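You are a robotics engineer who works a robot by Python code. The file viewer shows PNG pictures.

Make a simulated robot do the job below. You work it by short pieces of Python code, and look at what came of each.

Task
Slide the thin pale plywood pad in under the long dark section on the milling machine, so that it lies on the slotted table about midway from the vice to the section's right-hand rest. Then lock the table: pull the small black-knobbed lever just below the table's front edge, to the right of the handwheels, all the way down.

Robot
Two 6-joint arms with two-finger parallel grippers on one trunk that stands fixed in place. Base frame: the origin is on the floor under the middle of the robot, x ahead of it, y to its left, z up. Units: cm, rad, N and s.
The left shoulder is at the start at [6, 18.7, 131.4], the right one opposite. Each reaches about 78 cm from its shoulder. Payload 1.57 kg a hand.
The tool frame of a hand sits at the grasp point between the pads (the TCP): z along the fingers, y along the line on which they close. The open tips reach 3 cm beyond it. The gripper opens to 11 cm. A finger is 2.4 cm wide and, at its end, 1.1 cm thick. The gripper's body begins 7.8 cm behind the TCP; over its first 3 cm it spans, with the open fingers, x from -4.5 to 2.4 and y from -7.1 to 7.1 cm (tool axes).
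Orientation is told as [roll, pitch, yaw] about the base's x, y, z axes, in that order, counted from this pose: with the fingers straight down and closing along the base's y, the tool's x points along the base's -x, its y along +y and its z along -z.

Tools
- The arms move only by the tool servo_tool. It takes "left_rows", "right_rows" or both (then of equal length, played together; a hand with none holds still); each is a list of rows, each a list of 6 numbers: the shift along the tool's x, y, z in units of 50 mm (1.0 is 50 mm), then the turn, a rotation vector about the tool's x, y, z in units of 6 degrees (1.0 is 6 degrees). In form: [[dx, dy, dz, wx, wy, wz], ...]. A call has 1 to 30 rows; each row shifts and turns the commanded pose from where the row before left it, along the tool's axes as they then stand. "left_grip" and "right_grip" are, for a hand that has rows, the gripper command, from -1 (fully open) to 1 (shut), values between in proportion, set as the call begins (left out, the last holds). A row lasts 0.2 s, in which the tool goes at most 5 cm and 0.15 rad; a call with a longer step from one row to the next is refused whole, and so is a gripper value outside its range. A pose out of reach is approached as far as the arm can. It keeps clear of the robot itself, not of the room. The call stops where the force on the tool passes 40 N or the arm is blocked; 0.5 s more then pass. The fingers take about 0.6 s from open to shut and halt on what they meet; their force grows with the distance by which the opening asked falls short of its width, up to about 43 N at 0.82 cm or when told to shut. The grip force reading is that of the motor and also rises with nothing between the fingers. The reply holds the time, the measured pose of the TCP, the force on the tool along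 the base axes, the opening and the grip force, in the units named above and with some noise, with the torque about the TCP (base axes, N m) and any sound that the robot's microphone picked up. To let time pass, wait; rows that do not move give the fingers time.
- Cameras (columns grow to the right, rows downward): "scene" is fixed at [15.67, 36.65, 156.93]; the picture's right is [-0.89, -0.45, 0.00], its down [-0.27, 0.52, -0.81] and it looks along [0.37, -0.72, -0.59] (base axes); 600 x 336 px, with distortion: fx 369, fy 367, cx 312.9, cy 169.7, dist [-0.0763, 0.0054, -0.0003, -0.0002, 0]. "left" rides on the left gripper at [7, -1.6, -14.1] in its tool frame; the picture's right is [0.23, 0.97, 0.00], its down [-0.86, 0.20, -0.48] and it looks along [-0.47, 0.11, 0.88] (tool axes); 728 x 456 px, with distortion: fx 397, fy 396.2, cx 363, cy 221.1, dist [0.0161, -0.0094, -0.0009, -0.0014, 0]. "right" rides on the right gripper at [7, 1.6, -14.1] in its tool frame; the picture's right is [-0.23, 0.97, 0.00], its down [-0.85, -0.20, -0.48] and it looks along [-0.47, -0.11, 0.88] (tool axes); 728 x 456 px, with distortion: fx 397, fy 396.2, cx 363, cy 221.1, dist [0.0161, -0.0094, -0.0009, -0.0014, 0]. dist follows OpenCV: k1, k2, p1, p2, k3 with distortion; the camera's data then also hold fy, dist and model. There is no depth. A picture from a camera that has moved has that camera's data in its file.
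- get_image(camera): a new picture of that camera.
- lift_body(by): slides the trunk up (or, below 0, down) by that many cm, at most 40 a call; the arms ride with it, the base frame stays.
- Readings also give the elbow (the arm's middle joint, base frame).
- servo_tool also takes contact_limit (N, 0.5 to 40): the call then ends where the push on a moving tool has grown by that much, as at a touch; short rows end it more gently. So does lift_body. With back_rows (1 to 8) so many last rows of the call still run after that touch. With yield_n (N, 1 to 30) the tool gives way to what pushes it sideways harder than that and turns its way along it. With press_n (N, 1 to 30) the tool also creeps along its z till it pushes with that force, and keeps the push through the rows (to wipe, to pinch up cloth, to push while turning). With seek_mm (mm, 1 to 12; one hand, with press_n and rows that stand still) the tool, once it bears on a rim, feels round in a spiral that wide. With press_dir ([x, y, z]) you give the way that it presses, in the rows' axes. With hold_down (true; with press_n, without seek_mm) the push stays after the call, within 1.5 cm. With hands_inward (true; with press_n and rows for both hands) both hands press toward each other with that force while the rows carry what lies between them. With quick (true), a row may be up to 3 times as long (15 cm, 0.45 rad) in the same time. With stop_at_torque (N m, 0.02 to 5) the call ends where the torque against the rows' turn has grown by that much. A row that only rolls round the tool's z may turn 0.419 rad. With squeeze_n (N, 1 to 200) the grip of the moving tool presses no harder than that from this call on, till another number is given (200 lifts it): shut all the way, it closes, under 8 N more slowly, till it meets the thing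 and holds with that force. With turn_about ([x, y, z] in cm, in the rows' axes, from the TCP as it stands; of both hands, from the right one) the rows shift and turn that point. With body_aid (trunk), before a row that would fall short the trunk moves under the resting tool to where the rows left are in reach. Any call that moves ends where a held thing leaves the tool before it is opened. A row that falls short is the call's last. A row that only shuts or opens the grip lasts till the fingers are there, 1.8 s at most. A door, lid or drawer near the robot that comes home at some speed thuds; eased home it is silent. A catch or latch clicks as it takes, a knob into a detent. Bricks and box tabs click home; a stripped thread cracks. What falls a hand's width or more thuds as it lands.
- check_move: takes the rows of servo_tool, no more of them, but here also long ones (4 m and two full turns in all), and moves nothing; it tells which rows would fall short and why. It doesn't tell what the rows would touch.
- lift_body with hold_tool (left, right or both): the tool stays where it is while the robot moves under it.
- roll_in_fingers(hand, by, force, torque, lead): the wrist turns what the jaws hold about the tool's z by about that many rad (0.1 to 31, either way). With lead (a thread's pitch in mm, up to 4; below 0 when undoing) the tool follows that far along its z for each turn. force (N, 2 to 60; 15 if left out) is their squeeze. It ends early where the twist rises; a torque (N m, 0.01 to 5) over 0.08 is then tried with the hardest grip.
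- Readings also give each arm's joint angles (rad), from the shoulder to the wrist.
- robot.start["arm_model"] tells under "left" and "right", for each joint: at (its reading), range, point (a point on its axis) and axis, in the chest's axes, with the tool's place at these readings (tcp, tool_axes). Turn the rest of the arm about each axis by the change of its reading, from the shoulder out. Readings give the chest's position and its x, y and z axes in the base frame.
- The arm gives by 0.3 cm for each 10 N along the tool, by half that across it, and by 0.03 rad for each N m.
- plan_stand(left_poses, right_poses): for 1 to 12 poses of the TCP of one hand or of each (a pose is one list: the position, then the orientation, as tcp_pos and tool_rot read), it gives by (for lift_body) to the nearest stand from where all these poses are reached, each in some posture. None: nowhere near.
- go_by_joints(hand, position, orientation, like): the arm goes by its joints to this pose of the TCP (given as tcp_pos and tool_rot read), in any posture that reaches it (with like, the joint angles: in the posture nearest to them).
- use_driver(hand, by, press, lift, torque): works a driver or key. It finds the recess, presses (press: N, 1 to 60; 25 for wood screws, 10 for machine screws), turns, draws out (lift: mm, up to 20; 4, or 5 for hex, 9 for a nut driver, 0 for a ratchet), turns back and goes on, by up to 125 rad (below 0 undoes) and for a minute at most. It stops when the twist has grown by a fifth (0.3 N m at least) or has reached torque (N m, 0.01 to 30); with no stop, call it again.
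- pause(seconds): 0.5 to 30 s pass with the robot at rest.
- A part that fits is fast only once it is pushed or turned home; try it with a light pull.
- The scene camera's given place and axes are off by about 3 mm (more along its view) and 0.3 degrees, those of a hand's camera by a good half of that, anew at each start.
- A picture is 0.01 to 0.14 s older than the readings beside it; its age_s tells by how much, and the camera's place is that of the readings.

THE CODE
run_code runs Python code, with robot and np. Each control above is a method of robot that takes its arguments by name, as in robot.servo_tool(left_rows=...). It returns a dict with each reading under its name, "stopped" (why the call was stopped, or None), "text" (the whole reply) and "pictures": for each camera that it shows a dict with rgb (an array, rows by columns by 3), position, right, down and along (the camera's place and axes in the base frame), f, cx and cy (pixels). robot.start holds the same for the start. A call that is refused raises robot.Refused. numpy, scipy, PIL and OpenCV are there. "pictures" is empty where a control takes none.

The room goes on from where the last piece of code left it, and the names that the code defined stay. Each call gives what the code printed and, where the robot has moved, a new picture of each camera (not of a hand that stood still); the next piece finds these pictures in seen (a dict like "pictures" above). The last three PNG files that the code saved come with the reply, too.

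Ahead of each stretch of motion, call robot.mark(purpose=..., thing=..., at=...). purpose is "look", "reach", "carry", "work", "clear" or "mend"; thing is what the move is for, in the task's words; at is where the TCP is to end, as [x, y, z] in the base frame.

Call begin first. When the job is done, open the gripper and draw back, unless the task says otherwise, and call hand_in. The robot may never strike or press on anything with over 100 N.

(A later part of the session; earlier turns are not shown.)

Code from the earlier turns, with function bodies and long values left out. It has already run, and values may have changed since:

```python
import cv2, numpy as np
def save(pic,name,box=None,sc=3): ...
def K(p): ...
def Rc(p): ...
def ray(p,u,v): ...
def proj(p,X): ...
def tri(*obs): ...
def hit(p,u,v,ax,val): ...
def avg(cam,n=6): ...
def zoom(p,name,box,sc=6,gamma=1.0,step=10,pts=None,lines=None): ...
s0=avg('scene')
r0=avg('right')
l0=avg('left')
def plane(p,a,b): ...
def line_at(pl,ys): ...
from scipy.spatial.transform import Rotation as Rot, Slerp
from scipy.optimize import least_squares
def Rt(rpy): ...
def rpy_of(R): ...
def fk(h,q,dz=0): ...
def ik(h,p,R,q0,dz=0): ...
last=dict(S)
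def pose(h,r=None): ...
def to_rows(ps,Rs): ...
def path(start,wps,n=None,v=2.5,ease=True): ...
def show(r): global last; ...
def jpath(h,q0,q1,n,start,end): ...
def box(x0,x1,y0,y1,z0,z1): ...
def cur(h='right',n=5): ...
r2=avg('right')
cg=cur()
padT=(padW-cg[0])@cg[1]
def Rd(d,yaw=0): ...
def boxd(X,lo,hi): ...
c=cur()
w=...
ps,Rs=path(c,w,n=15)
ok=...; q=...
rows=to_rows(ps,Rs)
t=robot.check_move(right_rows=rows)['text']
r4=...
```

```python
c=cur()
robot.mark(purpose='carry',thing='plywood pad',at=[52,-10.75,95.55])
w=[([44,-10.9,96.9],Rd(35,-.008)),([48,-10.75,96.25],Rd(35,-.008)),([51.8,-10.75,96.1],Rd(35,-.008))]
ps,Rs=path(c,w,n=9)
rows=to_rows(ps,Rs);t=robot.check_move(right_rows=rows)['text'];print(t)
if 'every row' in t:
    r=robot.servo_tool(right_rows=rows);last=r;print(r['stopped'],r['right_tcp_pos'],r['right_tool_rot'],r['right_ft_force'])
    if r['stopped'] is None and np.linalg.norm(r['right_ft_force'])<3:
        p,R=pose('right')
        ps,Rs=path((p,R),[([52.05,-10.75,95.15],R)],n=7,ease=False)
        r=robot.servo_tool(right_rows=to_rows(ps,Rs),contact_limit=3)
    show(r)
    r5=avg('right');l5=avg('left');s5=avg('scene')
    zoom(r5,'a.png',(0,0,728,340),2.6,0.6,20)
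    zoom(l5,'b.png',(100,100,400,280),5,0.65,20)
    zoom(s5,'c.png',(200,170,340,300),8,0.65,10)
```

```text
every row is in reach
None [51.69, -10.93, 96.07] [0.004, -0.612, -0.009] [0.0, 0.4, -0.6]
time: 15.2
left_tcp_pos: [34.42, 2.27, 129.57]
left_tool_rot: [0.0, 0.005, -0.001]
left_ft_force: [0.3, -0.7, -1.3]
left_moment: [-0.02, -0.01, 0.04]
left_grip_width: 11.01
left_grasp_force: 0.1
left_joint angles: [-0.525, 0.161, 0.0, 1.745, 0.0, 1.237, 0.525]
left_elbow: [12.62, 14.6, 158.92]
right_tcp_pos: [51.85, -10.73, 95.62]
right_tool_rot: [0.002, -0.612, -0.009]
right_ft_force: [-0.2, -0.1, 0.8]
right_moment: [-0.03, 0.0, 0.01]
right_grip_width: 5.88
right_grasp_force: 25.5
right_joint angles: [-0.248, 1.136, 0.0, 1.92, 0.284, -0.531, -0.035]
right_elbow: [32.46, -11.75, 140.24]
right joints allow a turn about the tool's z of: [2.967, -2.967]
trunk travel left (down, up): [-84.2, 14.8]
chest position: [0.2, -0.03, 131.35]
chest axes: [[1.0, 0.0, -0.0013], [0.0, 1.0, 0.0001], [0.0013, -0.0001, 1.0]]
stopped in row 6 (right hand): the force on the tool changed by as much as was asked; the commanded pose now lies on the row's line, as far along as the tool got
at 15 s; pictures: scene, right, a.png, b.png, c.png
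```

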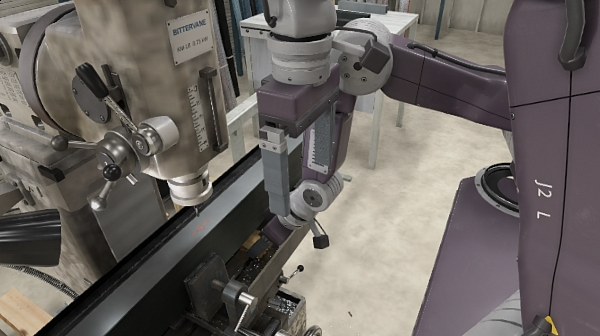

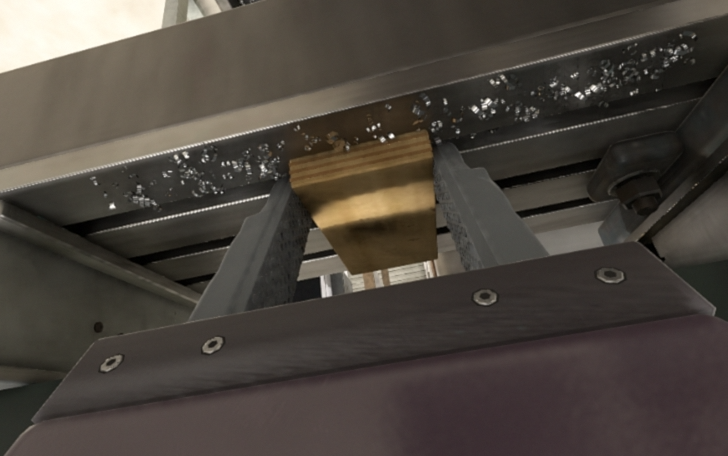

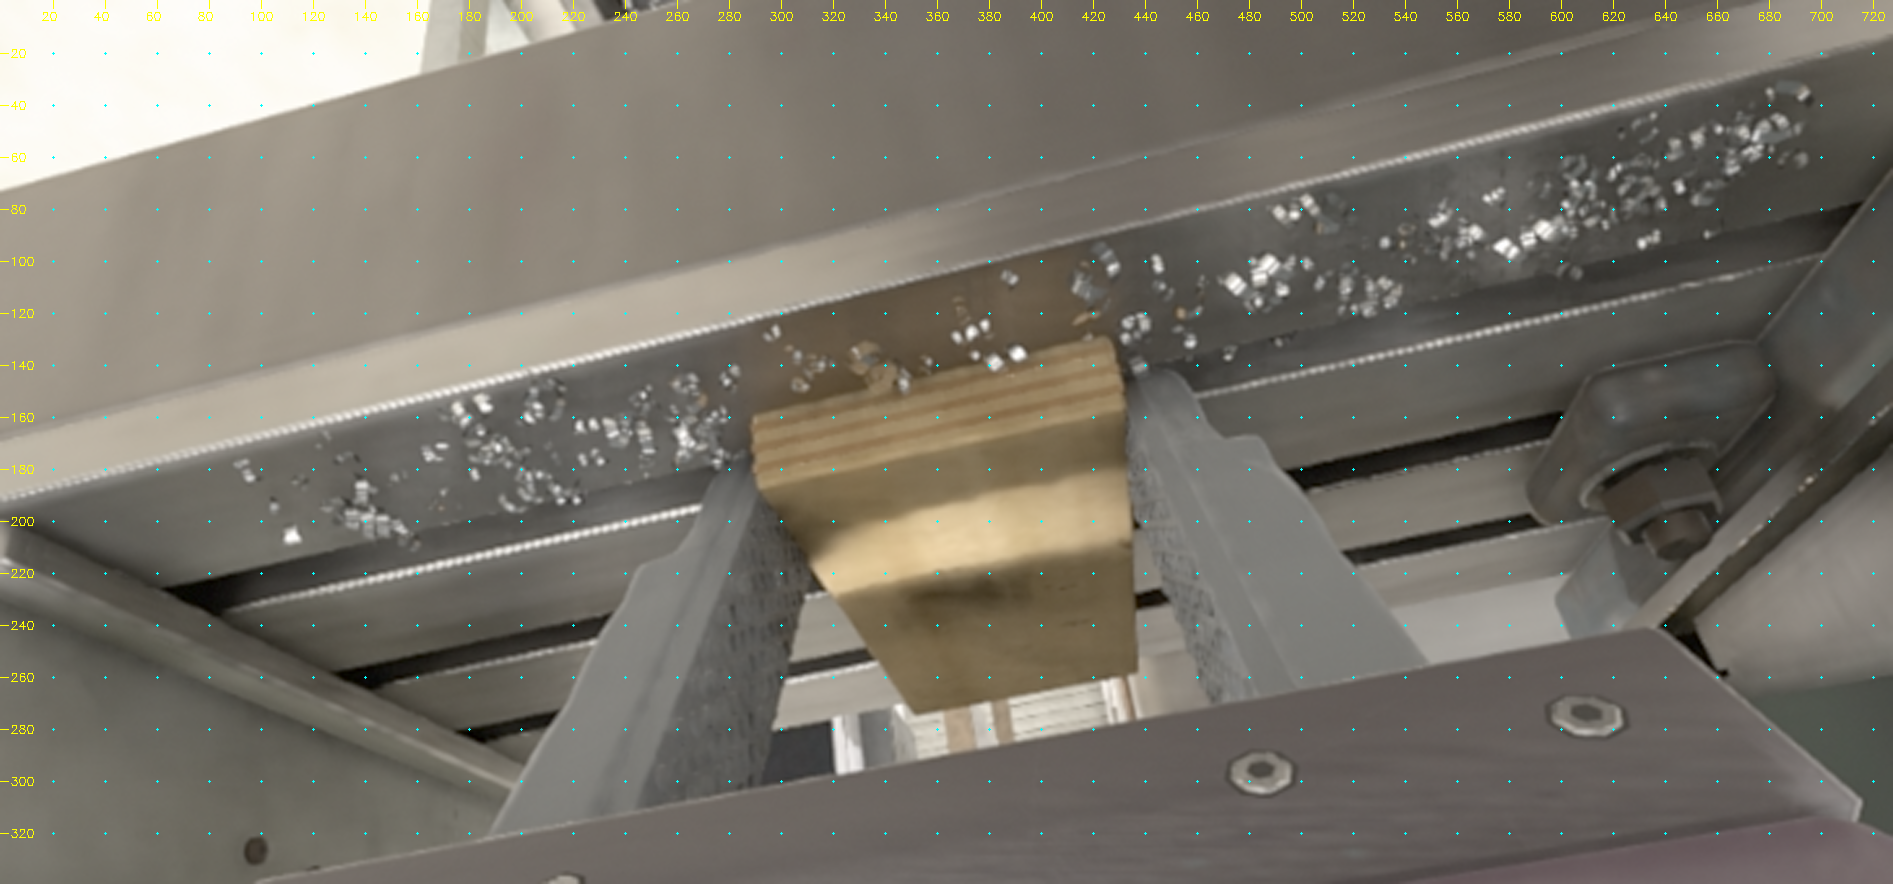

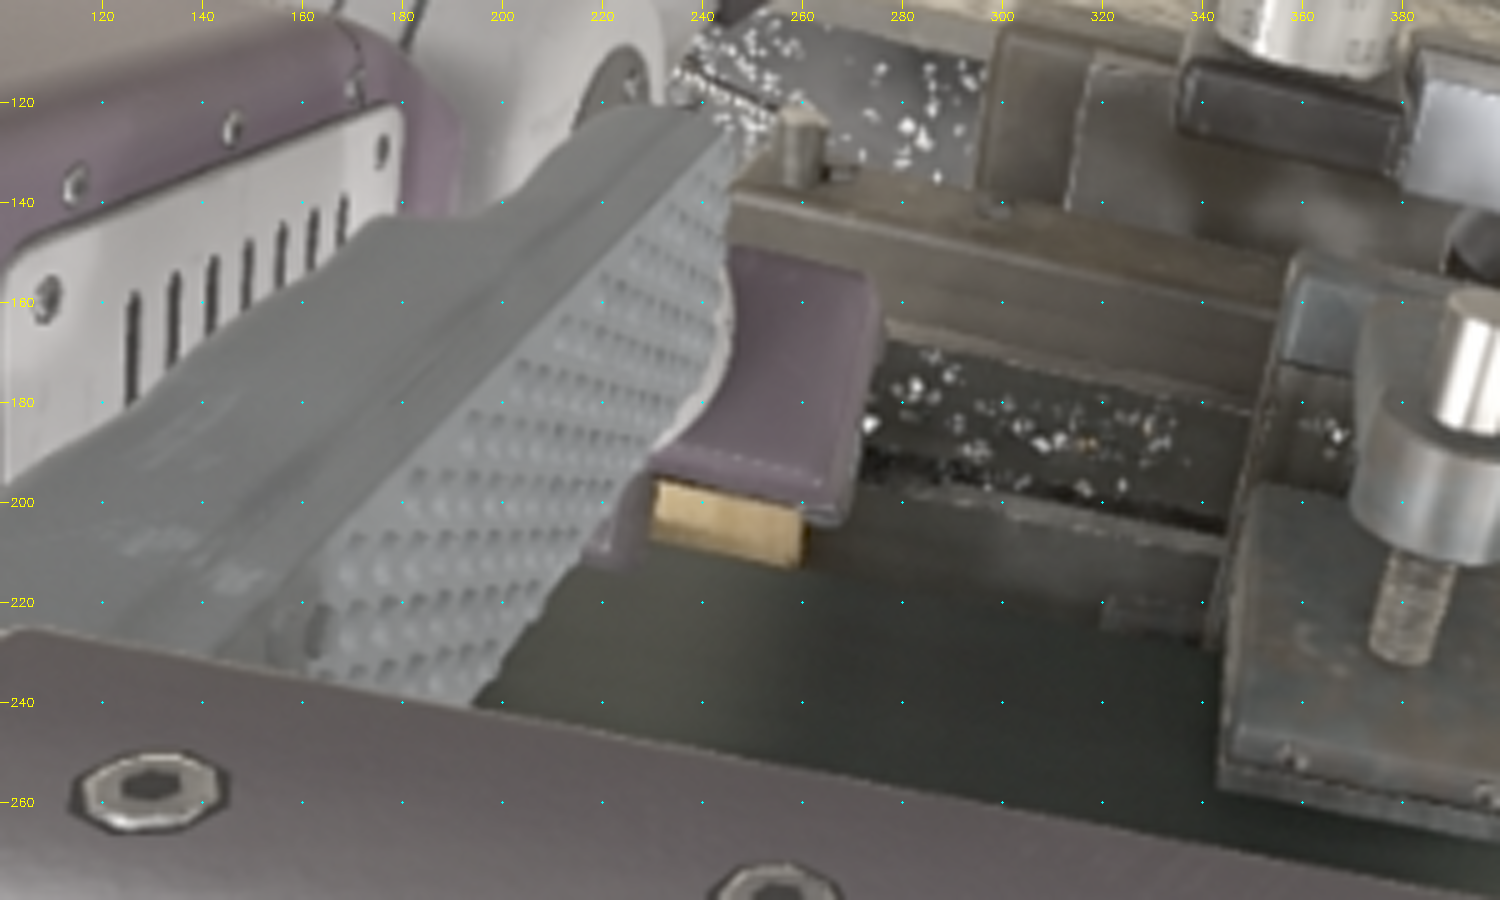

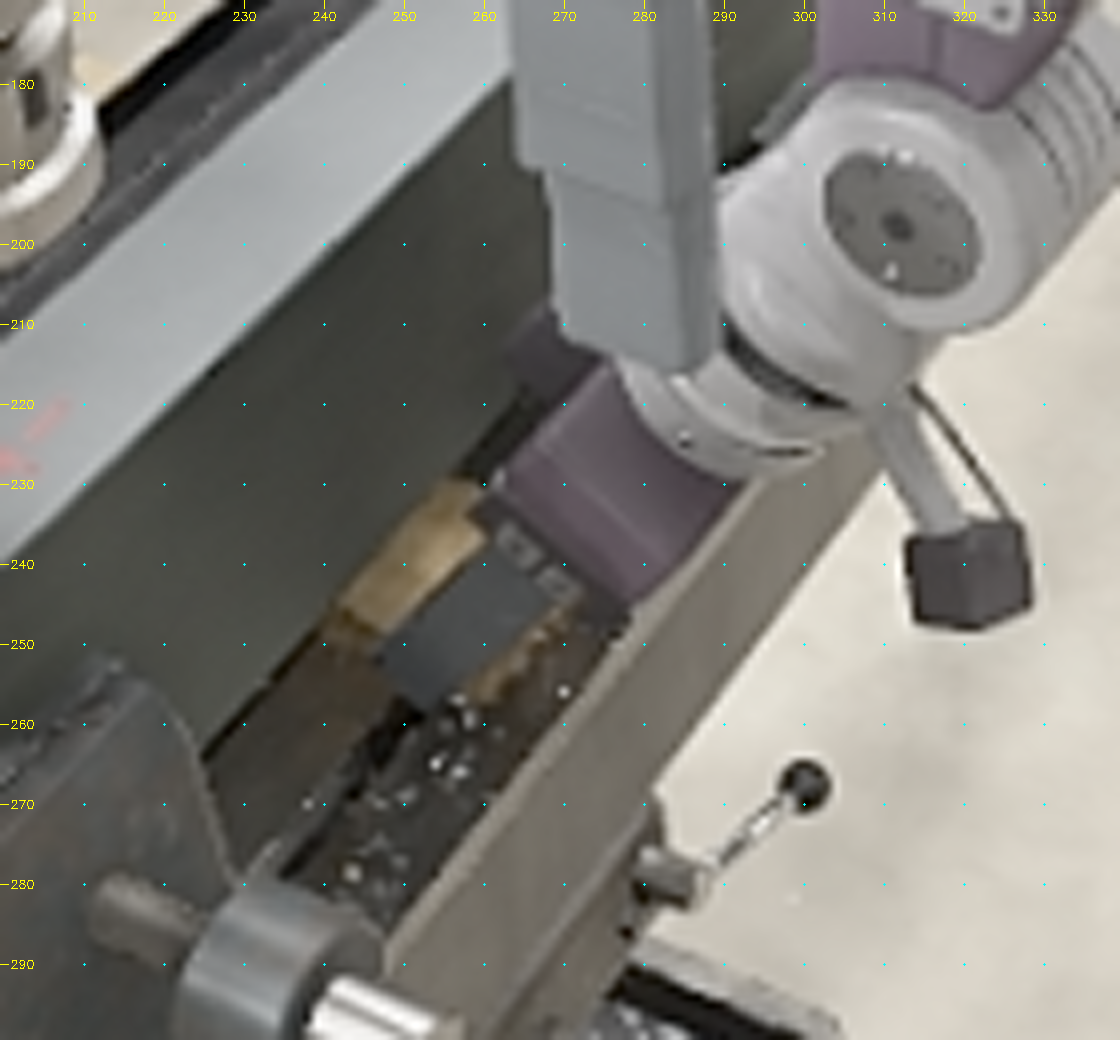

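```python
print('table lower edge',line_at([plane(r0,(385,78.5),(700,1.5)),plane(r4,(132,167),(300,128)),plane(r5,(0,73),(260,0))],[-25,-16]))
print(hit(r4,300,128,0,49.5),hit(r4,346,118,0,49.3),hit(r4,339,72,0,49.3),'rear',hit(r5,310,277,2,92.4))
KN=np.array([46.25,-15.88,82.72]);HB=np.array([46.25,-10.75,82.85]);rod0=np.array([1.2,5.13,0.13]);rod0/=np.linalg.norm(rod0)
def lev(al,th,psi,back=0):
    Rx=Rot.from_rotvec([np.radians(al),0,0]).as_matrix()
    k=HB+Rx@(KN-HB);rd=Rx@rod0
    th=np.radians(th);psi=np.radians(psi)
    z=np.array([np.sin(th)*np.cos(psi),np.sin(th)*np.sin(psi),-np.cos(th)])
    y=-np.cross(z,rd);y/=np.linalg.norm(y)
    return k-(1.8+back)*z,np.stack([np.cross(y,z),y,z],1)
def hand_pts(op):
    L=[]
    for s in(-1,1):
        for z,t in [(3,1.1),(2,1.2),(0.5,1.8),(-2,2),(-5,2),(-7.8,2)]:
            for x in(-1.2,1.2):
                for yy in (op/2,op/2+t): L.append([x,s*yy,z])
        for z in(-7.8,-11,-14):
            for x in(-4.5,3): L.append([x,s*6.5,z])
    for x in(5,9):
        for y in(-.5,3.7):
            for z in(-13,-17): L.append([x,y,z])
    return np.array(L)
OBS={'table':([49.4,-32,85],[66.5,50,92.4]),'saddle':([49,-12.5,80],[66,30,85]),'knee':([32,-3.5,60],[66,20,91]),'sec':([53,-60,99.2],[62.8,70,110.3])}
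def clr(p,R,op):
    X=p+hand_pts(op)@R.T;return {k:round(float(boxd(X,*v)),1) for k,v in OBS.items()}
for psi0,psi1,t0,t1 in [(0,30,37,36),(10,40,37,40)]:
    q=np.array(last['right_joint angles']);q[6]+=1.0
    for al,bk in [(0,4),(0,0),(20,0),(40,0),(60,0),(80,0),(90,0),(100,0),(90,5)]:
        f=min(al,90)/90
        p,R=lev(al,t0+(t1-t0)*f,psi0+(psi1-psi0)*f,bk)
        q,e,mg=ik('right',p,R,q);print(al,bk,p,'c',-R[:,1],q,round(e,2),round(mg,2),clr(p,R,3.4 if (al==0 or bk) else 1.8))
```

```text
table lower edge [(-25, array([49.93, 84.21]), array([-0.03, -0.05,  0.07])), (-16, array([49.98, 84.08]), array([-0.02, -0.04,  0.05]))]
[ 49.5  -16.29  84.63] [ 49.3  -12.59  84.87] [ 49.3  -12.68  79.57] rear [ 67.13 -17.61  92.4 ]
0 4 [ 42.76 -15.88  87.35] c [ 0.78 -0.2   0.59] [-0.13  1.46  0.    2.08  0.09 -1.04 -1.31] 0.0 -0.08 {'table': 2.5, 'saddle': 3.9, 'knee': 6.7, 'sec': 9.2}
0 0 [ 45.17 -15.88  84.16] c [ 0.78 -0.2   0.59] [-0.12  1.55  0.    1.88  0.09 -0.94 -1.33] 0.0 0.02 {'table': 0.8, 'saddle': 2.6, 'knee': 6.7, 'sec': 8.1}
20 0 [ 45.18 -15.65  82.42] c [ 0.75 -0.4   0.53] [-0.06  1.61  0.    1.82 -0.04 -0.92 -1.09] 0.0 0.04 {'table': 2.0, 'saddle': 2.4, 'knee': 6.0, 'sec': 8.6}
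40 0 [ 45.21 -14.84  80.9 ] c [ 0.7  -0.58  0.41] [-0.03  1.66  0.    1.74 -0.16 -0.89 -0.82] 0.0 0.07 {'table': 2.3, 'saddle': 1.9, 'knee': 5.0, 'sec': 9.1}
60 0 [ 45.25 -13.57  79.79] c [ 0.62 -0.75  0.24] [-0.01  1.69  0.    1.68 -0.26 -0.85 -0.52] 0.0 0.11 {'table': 2.0, 'saddle': 1.7, 'knee': 3.9, 'sec': 9.8}
80 0 [ 45.3  -11.99  79.23] c [ 0.47 -0.88  0.02] [-0.02  1.71  0.    1.63 -0.36 -0.81 -0.15] 0.0 0.15 {'table': 2.0, 'saddle': 1.9, 'knee': 3.1, 'sec': 10.6}
90 0 [ 45.33 -11.15  79.18] c [ 0.36 -0.93 -0.11] [-0.02  1.71  0.    1.61 -0.41 -0.78  0.07] 0.0 0.18 {'table': 2.2, 'saddle': 1.9, 'knee': 2.9, 'sec': 11.2}
100 0 [ 45.33 -10.26  79.28] c [ 0.18 -0.96 -0.24] [-0.05  1.7   0.    1.61 -0.39 -0.78  0.3 ] 0.0 0.18 {'table': 3.1, 'saddle': 2.2, 'knee': 2.7, 'sec': 12.5}
90 5 [ 42.79 -12.62  83.22] c [ 0.36 -0.93 -0.11] [ 0.04  1.57  0.    1.87 -0.41 -0.89 -0.02] 0.0 0.07 {'table': 4.6, 'saddle': 3.1, 'knee': 4.7, 'sec': 11.2}
0 4 [ 42.81 -16.49  87.35] c [ 0.8  -0.2   0.57] [ 0.01  1.46  0.    2.08 -0.13 -1.03 -1.31] 0.0 -0.07 {'table': 2.5, 'saddle': 4.1, 'knee': 8.1, 'sec': 9.2}
0 0 [ 45.18 -16.07  84.16] c [ 0.8  -0.2   0.57] [-0.01  1.55  0.    1.88 -0.12 -0.93 -1.28] 0.0 0.03 {'table': 0.8, 'saddle': 2.5, 'knee': 7.7, 'sec': 8.0}
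20 0 [ 45.2  -15.84  82.4 ] c [ 0.78 -0.39  0.49] [ 0.05  1.61  0.    1.8  -0.26 -0.92 -1.04] 0.0 0.04 {'table': 2.0, 'saddle': 2.3, 'knee': 7.1, 'sec': 8.6}
40 0 [ 45.22 -15.04  80.86] c [ 0.75 -0.56  0.37] [ 0.09  1.67  0.    1.71 -0.39 -0.89 -0.78] 0.0 0.07 {'table': 2.2, 'saddle': 1.8, 'knee': 6.3, 'sec': 9.2}
60 0 [ 45.27 -13.77  79.74] c [ 0.69 -0.7   0.2 ] [ 0.1   1.72  0.    1.63 -0.51 -0.85 -0.47] 0.0 0.11 {'table': 1.8, 'saddle': 1.6, 'knee': 5.3, 'sec': 9.9}
80 0 [ 45.33 -12.2   79.16] c [ 0.58 -0.81 -0.02] [ 0.1   1.74  0.    1.56 -0.63 -0.82 -0.12] 0.0 0.14 {'table': 1.4, 'saddle': 1.7, 'knee': 4.4, 'sec': 10.5}
90 0 [ 45.36 -11.36  79.1 ] c [ 0.5  -0.85 -0.14] [ 0.09  1.75  0.    1.53 -0.69 -0.8   0.08] 0.0 0.16 {'table': 1.4, 'saddle': 1.6, 'knee': 4.1, 'sec': 11.0}
100 0 [ 45.36 -10.47  79.2 ] c [ 0.34 -0.9  -0.26] [ 0.06  1.74  0.    1.54 -0.66 -0.81  0.29] 0.0 0.15 {'table': 2.0, 'saddle': 1.9, 'knee': 3.7, 'sec': 12.1}
90 5 [ 42.9  -13.43  82.93] c [ 0.5  -0.85 -0.14] [ 0.18  1.62  0.    1.78 -0.7  -0.88 -0.04] 0.0 0.08 {'table': 3.9, 'saddle': 2.9, 'knee': 5.9, 'sec': 10.8}
at 15 s; pictures: none, as the robot has not moved
```

```python
def tool_hit(pic,tp,u,v,xv):
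    o,d=ray(pic,u,v);o=tp[1].T@(o-tp[0]);d=tp[1].T@d;return o+d*(xv-o[0])/d[0]
for uv in [(433,145),(452,142),(462,156),(468,168),(482,168),(515,213),(548,254)]: print(uv,tool_hit(r2,cg,*uv,1.1))
c=cur();print(c[0])
preL=lev(0,31,5,3.2)
def sl(Ra,Rb,f): return Slerp([0,1],Rot.from_matrix([Ra,Rb]))(f).as_matrix()
def zroll(th,psi,roll):
    return Rot.from_euler('z',np.radians(psi)).as_matrix()@Rd(th)@Rot.from_euler('z',roll).as_matrix()
rollL=Rot.from_matrix(zroll(31,5,0).T@preL[1]).as_rotvec();print(rollL,preL[0])
rl=rollL[2]
w1=[([47,-10.9,96.9],Rd(33.5))]
ps1,Rs1=path(c,w1,n=4)
w2=[([43.6,-12.6,96.2],zroll(31,2,0.3*rl)),([42.3,-15.2,92.3],zroll(30,4,0.72*rl)),preL]
ps2,Rs2=path((ps1[-1],Rs1[-1]),w2,n=14)
gL=lev(0,36.5,5)
ps3,Rs3=path(preL,[gL],n=4)
def arc(al): f=min(al,90)/90;return lev(al,36.5+0.5*f,5+28*f)
A=[arc(a) for a in range(10,101,10)]
q=np.array(last['right_joint angles'])
for i,(a,b) in enumerate(list(zip(ps2,Rs2))+list(zip(ps3,Rs3))):
    q,e,mg=ik('right',a,b,q);print(a,q,round(mg,2),clr(a,b,8 if i<3 else 3.2))
rows=to_rows(ps1,Rs1)+to_rows(ps2,Rs2)+to_rows([ps3[0],ps3[-1]],[Rs3[0],Rs3[-1]])+to_rows([gL[0]]+[a for a,b in A],[gL[1]]+[b for a,b in A])
print(max(np.linalg.norm(r[3:]) for r in to_rows(ps2,Rs2))*np.radians(6))
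print(robot.check_move(right_rows=rows)['text'])
```

```text
(433, 145) [1.1  3.35 2.62]
(452, 142) [1.1  4.15 2.47]
(462, 156) [1.1  4.18 0.66]
(468, 168) [ 1.1   4.12 -0.6 ]
(482, 168) [ 1.1   4.56 -0.85]
(515, 213) [ 1.1   4.56 -4.32]
(548, 254) [ 1.1   4.63 -6.4 ]
[ 51.89 -10.73  95.83]
[ 0.    0.   -1.28] [ 43.68 -16.1   87.01]
[ 47.  -10.9  96.9] [-0.28  1.06  0.    2.13  0.26 -0.63  0.03] 0.33 {'table': 2.2, 'saddle': 8.8, 'knee': 3.6, 'sec': 5.1}
[ 46.5  -11.08  96.89] [-0.28  1.05  0.    2.15  0.25 -0.64 -0.01] 0.32 {'table': 2.5, 'saddle': 8.8, 'knee': 3.6, 'sec': 5.3}
[ 45.79 -11.36  96.83] [-0.27  1.05  0.    2.18  0.22 -0.66 -0.07] 0.3 {'table': 2.7, 'saddle': 8.9, 'knee': 3.8, 'sec': 5.6}
[ 44.95 -11.72  96.69] [-0.26  1.05  0.    2.21  0.2  -0.68 -0.14] 0.28 {'table': 3.0, 'saddle': 9.1, 'knee': 6.2, 'sec': 6.4}
[ 44.15 -12.15  96.47] [-0.24  1.06  0.    2.24  0.17 -0.7  -0.23] 0.26 {'table': 3.2, 'saddle': 9.3, 'knee': 6.5, 'sec': 7.0}
[ 43.56 -12.65  96.17] [-0.23  1.06  0.    2.25  0.15 -0.71 -0.34] 0.25 {'table': 3.3, 'saddle': 9.4, 'knee': 6.7, 'sec': 7.4}
[ 43.13 -13.23  95.67] [-0.2   1.08  0.    2.26  0.12 -0.73 -0.46] 0.23 {'table': 3.2, 'saddle': 9.2, 'knee': 7.0, 'sec': 7.6}
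[ 42.74 -13.88  94.89] [-0.18  1.11  0.    2.26  0.09 -0.76 -0.59] 0.2 {'table': 3.1, 'saddle': 8.8, 'knee': 7.5, 'sec': 7.7}
[ 42.46 -14.5   93.9 ] [-0.15  1.15  0.    2.25  0.06 -0.78 -0.72] 0.18 {'table': 3.0, 'saddle': 8.2, 'knee': 8.0, 'sec': 7.7}
[ 42.32 -15.02  92.8 ] [-0.12  1.19  0.    2.23  0.04 -0.8  -0.85] 0.16 {'table': 3.1, 'saddle': 7.5, 'knee': 8.5, 'sec': 7.7}
[ 42.35 -15.39  91.64] [-0.11  1.23  0.    2.2   0.02 -0.81 -0.97] 0.15 {'table': 3.0, 'saddle': 6.6, 'knee': 7.8, 'sec': 7.8}
[ 42.63 -15.68  90.28] [-0.09  1.28  0.    2.15  0.01 -0.82 -1.08] 0.14 {'table': 2.7, 'saddle': 5.5, 'knee': 7.1, 'sec': 7.6}
[ 43.03 -15.89  88.94] [-0.08  1.33  0.    2.1  -0.   -0.82 -1.17] 0.14 {'table': 2.3, 'saddle': 4.5, 'knee': 6.8, 'sec': 7.4}
[ 43.41 -16.03  87.8 ] [-0.07  1.37  0.    2.05 -0.01 -0.82 -1.24] 0.14 {'table': 2.0, 'saddle': 3.7, 'knee': 6.9, 'sec': 7.3}
[ 43.68 -16.1   87.01] [-0.07  1.4   0.    2.02 -0.02 -0.81 -1.29] 0.15 {'table': 1.7, 'saddle': 3.3, 'knee': 7.2, 'sec': 7.3}
[ 43.68 -16.1   87.01] [-0.07  1.4   0.    2.02 -0.02 -0.81 -1.29] 0.15 {'table': 1.7, 'saddle': 3.3, 'knee': 7.2, 'sec': 7.3}
[ 43.97 -16.08  86.47] [-0.07  1.43  0.    1.99 -0.02 -0.84 -1.29] 0.12 {'table': 1.4, 'saddle': 3.0, 'knee': 7.2, 'sec': 7.4}
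[ 44.43 -16.04  85.59] [-0.07  1.47  0.    1.96 -0.02 -0.87 -1.3 ] 0.09 {'table': 1.0, 'saddle': 2.8, 'knee': 7.2, 'sec': 7.5}
[ 44.9 -16.   84.7] [-0.07  1.52  0.    1.91 -0.02 -0.91 -1.3 ] 0.05 {'table': 0.9, 'saddle': 2.7, 'knee': 7.2, 'sec': 7.8}
[ 45.18 -15.97  84.17] [-0.06  1.54  0.    1.89 -0.02 -0.92 -1.31] 0.04 {'table': 0.9, 'saddle': 2.5, 'knee': 7.2, 'sec': 8.0}
0.12831644702483022
every row is in reach
at 15 s; pictures: scene
```

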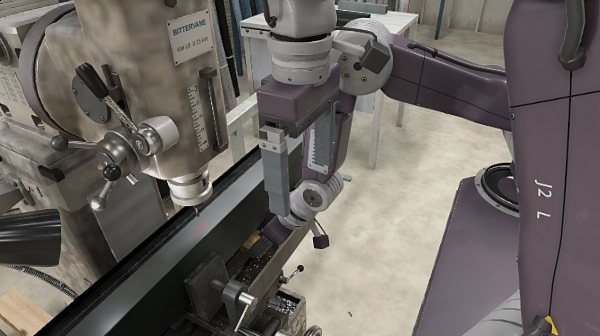

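```python
robot.mark(purpose='clear',thing='plywood pad',at=[47,-10.9,96.9])
r=robot.servo_tool(right_rows=[[0]*6],right_grip=-0.42);print(r['stopped'],r['right_grip_width'],r['right_ft_force'])
r=robot.servo_tool(right_rows=to_rows(ps1,Rs1));last=r;print(r['stopped'],r['right_tcp_pos'],r['right_ft_force'])
r6=r['pictures'].get('right') or robot.get_image(camera='right')['pictures']['right']
if r['stopped'] is None:
    robot.mark(purpose='reach',thing='black-knobbed lever',at=[float(x) for x in gL[0]])
    r=robot.servo_tool(right_rows=to_rows(ps2,Rs2),right_grip=0.42)
show(r)
r7=avg('right');s7=avg('scene')
zoom(r6,'a.png',(0,0,728,340),2.6,0.6,20)
zoom(r7,'b.png',(220,60,520,300),6,0.6,20,pts=[KN,[47.15,-10.75,82.85]])
zoom(s7,'c.png',(200,190,360,320),8,0.65,10,pts=[KN])
```

```text
None 7.81 [0.0, -0.4, 0.7]
None [46.94, -10.95, 96.73] [0.0, -0.3, -0.2]
time: 20.6
left_tcp_pos: [34.46, 2.27, 129.55]
left_tool_rot: [0.002, 0.003, -0.001]
left_ft_force: [0.3, -0.1, 0.0]
left_moment: [-0.02, 0.0, 0.0]
left_grip_width: 11.01
left_grasp_force: 0.0
left_joint angles: [-0.525, 0.161, 0.0, 1.745, 0.0, 1.237, 0.525]
left_elbow: [12.62, 14.6, 158.92]
right_tcp_pos: [43.69, -15.97, 86.85]
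right_tool_rot: [-0.521, -0.144, 1.41]
right_ft_force: [-1.0, 0.3, -0.2]
right_moment: [0.02, 0.0, -0.01]
right_grip_width: 3.21
right_grasp_force: 0.1
right_joint angles: [-0.066, 1.407, 0.0, 2.009, -0.014, -0.815, -1.293]
right_elbow: [34.54, -16.82, 132.66]
right joints allow a turn about the tool's z of: [4.189, -1.571]
trunk travel left (down, up): [-84.2, 14.8]
chest position: [0.2, 0.08, 131.38]
chest axes: [[1.0, 0.0, -0.0012], [0.0, 1.0, 0.0004], [0.0012, -0.0004, 1.0]]
at 21 s; pictures: scene, right, a.png, b.png, c.png
```

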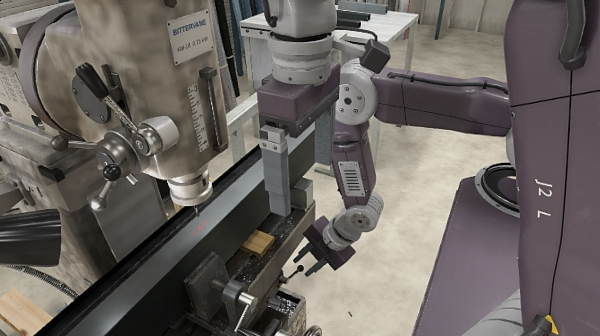

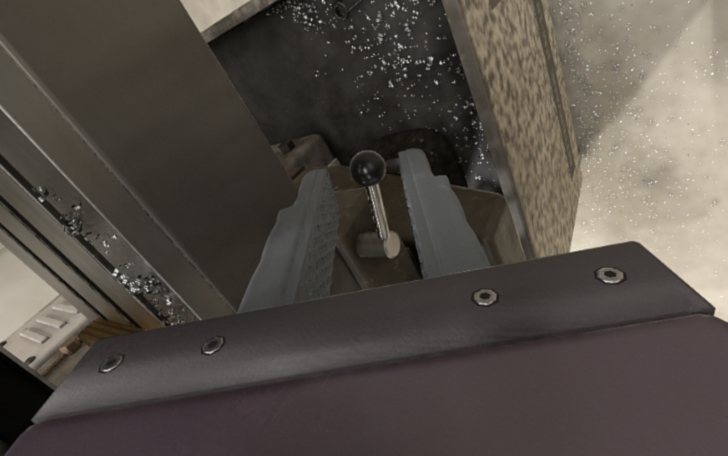

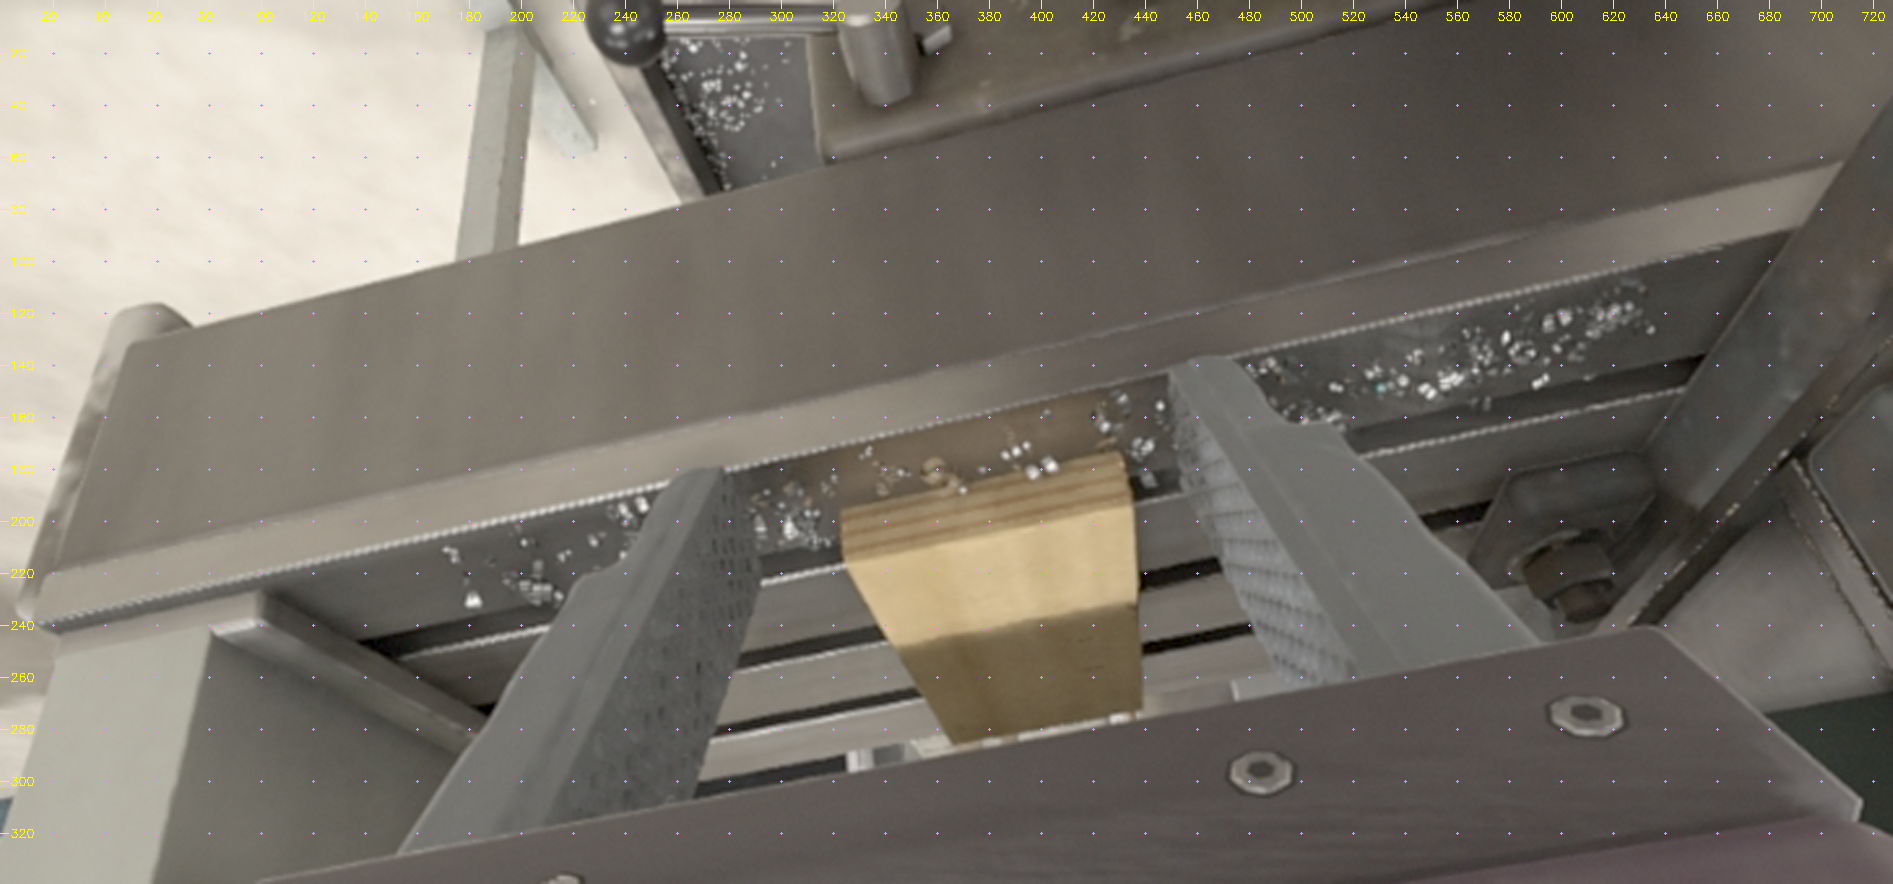

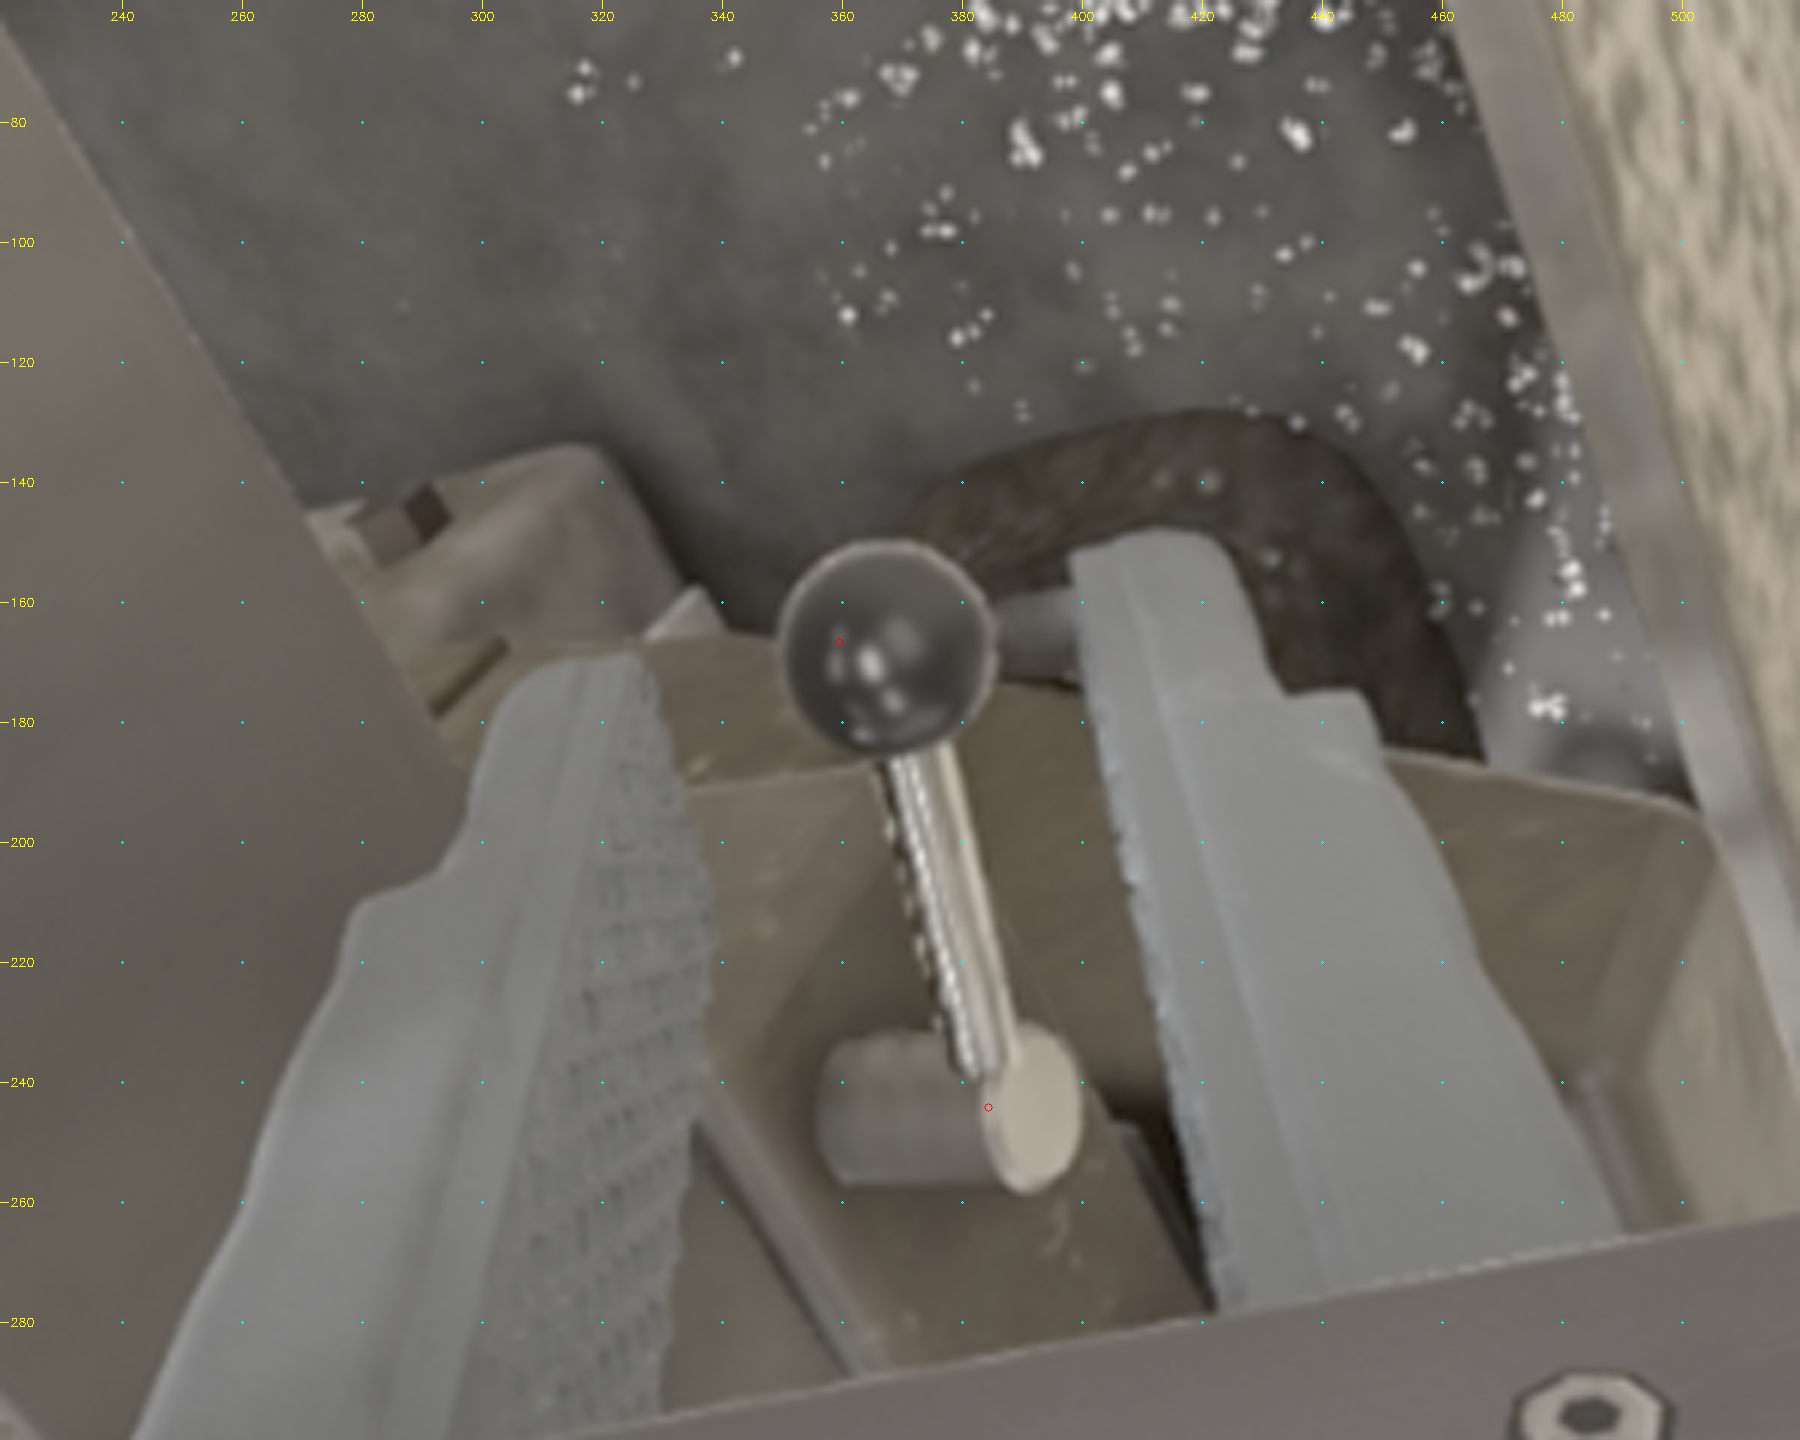

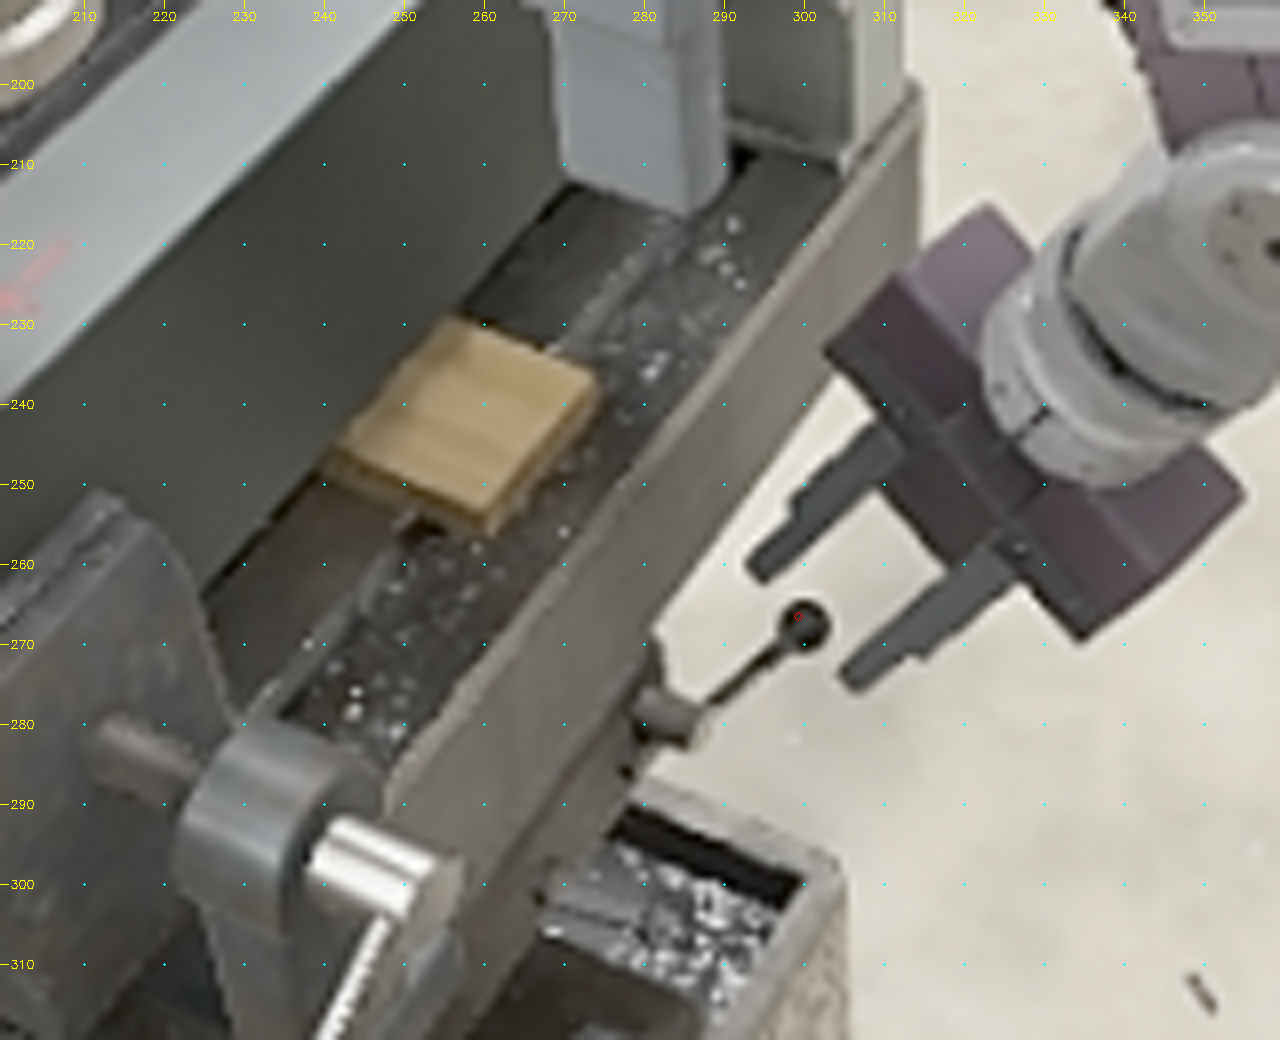

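```python
c=cur();print(c[0])
print('tips',proj(r7,[c[0]+c[1]@np.array([a,b,2.8]) for b in (-1.6,1.6) for a in (1.1,-1.1)]))
ob=[(r0,(491.2,19.6),(533.5,16.5)),(r4,(289,77.8),(360.7,71.8)),(r7,(367.7,167.8),(391.7,244.3))]
def f(x):
    k=x[:3];h=x[3:6];o=x[6:8];res=[]
    for p,a,b in ob:
        uv=proj(p,[k,h])+o;d=np.linalg.norm(k-p['position'])
        res+=list(((uv-np.array([a,b]))*d/397/np.hypot(.12,d*.003)).ravel())
    for p,a,b in [(s7,(300.1,267.7),(287,280.3)),(l0,(228,109.5),(260.5,122))]:
        d=np.linalg.norm(k-p['position']);res+=list(((proj(p,[k,h])-np.array([a,b]))*d/380/.45).ravel())
    return np.r_[res,(o-[2,2])/1.5]
s=least_squares(f,np.r_[KN,47.15,-10.75,82.85,0,0]);print(s.x,s.fun)
k=s.x[:3];print('radius',18.2/397*np.linalg.norm(k-r7['position'])/1.01,'in tool',c[1].T@(k-c[0]))
print('pad',[hit(r6,u,v,2,93.9) for u,v in [(324,216),(435,192),(438.5,272),(366,286)]],[hit(s7,u,v,2,93.9) for u,v in [(260,252),(274,236.5)]])
```

```text
[ 43.62 -16.04  86.77]
tips [[323.12 167.17]
 [335.75 209.43]
 [392.77 151.78]
 [401.73 195.67]]
[ 45.9  -15.97  82.71  46.79 -10.9   82.77   2.25   3.46] [ 0.23 -0.25  0.03 -0.03  0.15 -0.5  -0.2  -0.38 -0.51 -0.16 -0.19  0.15  0.33 -0.49  0.31 -0.19 -0.01  0.51  0.19  0.87  0.17  0.97]
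radius 0.9087745474760792 in tool [0.16 0.09 4.65]
pad [array([ 51.8 , -13.62,  93.9 ]), array([51.74, -7.56, 93.9 ]), array([64.14, -7.73, 93.9 ]), array([ 64.23, -13.68,  93.9 ])] [array([51.43, -7.57, 93.9 ]), array([ 51.17, -13.08,  93.9 ])]
at 21 s; pictures: none, as the robot has not moved
```

```python
KN=np.array([45.92,-15.97,82.7]);HB=np.array([45.92,-10.88,82.77])
gL=lev(0,36.5,5)
ps3,Rs3=path(c,[gL],n=4)
robot.mark(purpose='reach',thing='black-knobbed lever',at=[float(x) for x in gL[0]])
r=robot.servo_tool(right_rows=to_rows(ps3,Rs3));print(r['stopped'],r['right_tcp_pos'],r['right_ft_force'],gL[0])
if r['stopped'] is None and np.linalg.norm(r['right_ft_force'])<3:
    r=robot.servo_tool(right_rows=[[0]*6],right_grip=1,squeeze_n=16)
show(r)
r8=avg('right');s8=avg('scene')
zoom(r8,'b.png',(220,60,520,300),6,0.6,20)
zoom(s8,'c.png',(240,220,360,320),9,0.65,10)
```

```text
None [44.93, -16.23, 84.13] [-1.1, -0.6, -1.1] [ 44.85 -16.06  84.15]
time: 23.6
left_tcp_pos: [34.44, 2.27, 129.56]
left_tool_rot: [0.002, 0.003, -0.002]
left_ft_force: [-0.4, -0.4, 0.8]
left_mean force: [0.11, 0.03, -0.14]
left_moment: [-0.03, -0.02, 0.0]
left_grip_width: 11.01
left_grasp_force: 0.1
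left_joint angles: [-0.527, 0.159, 0.0, 1.747, 0.0, 1.237, 0.525]
left_elbow: [12.62, 14.6, 158.92]
right_tcp_pos: [44.91, -16.24, 84.18]
right_tool_rot: [-0.618, -0.166, 1.435]
right_ft_force: [1.5, 0.2, -0.2]
right_mean force: [0.54, -0.37, -0.11]
right_moment: [-0.04, -0.03, -0.01]
right_grip_width: 1.74
right_grasp_force: 12.9
right_joint angles: [-0.052, 1.545, 0.0, 1.899, -0.03, -0.941, -1.304]
right_elbow: [34.42, -17.14, 129.26]
right joints allow a turn about the tool's z of: [4.189, -1.571]
trunk travel left (down, up): [-84.2, 14.8]
chest position: [0.23, 0.08, 131.38]
chest axes: [[1.0, 0.0, -0.0014], [0.0, 1.0, 0.0005], [0.0014, -0.0005, 1.0]]
at 24 s; pictures: scene, right, b.png, c.png
```

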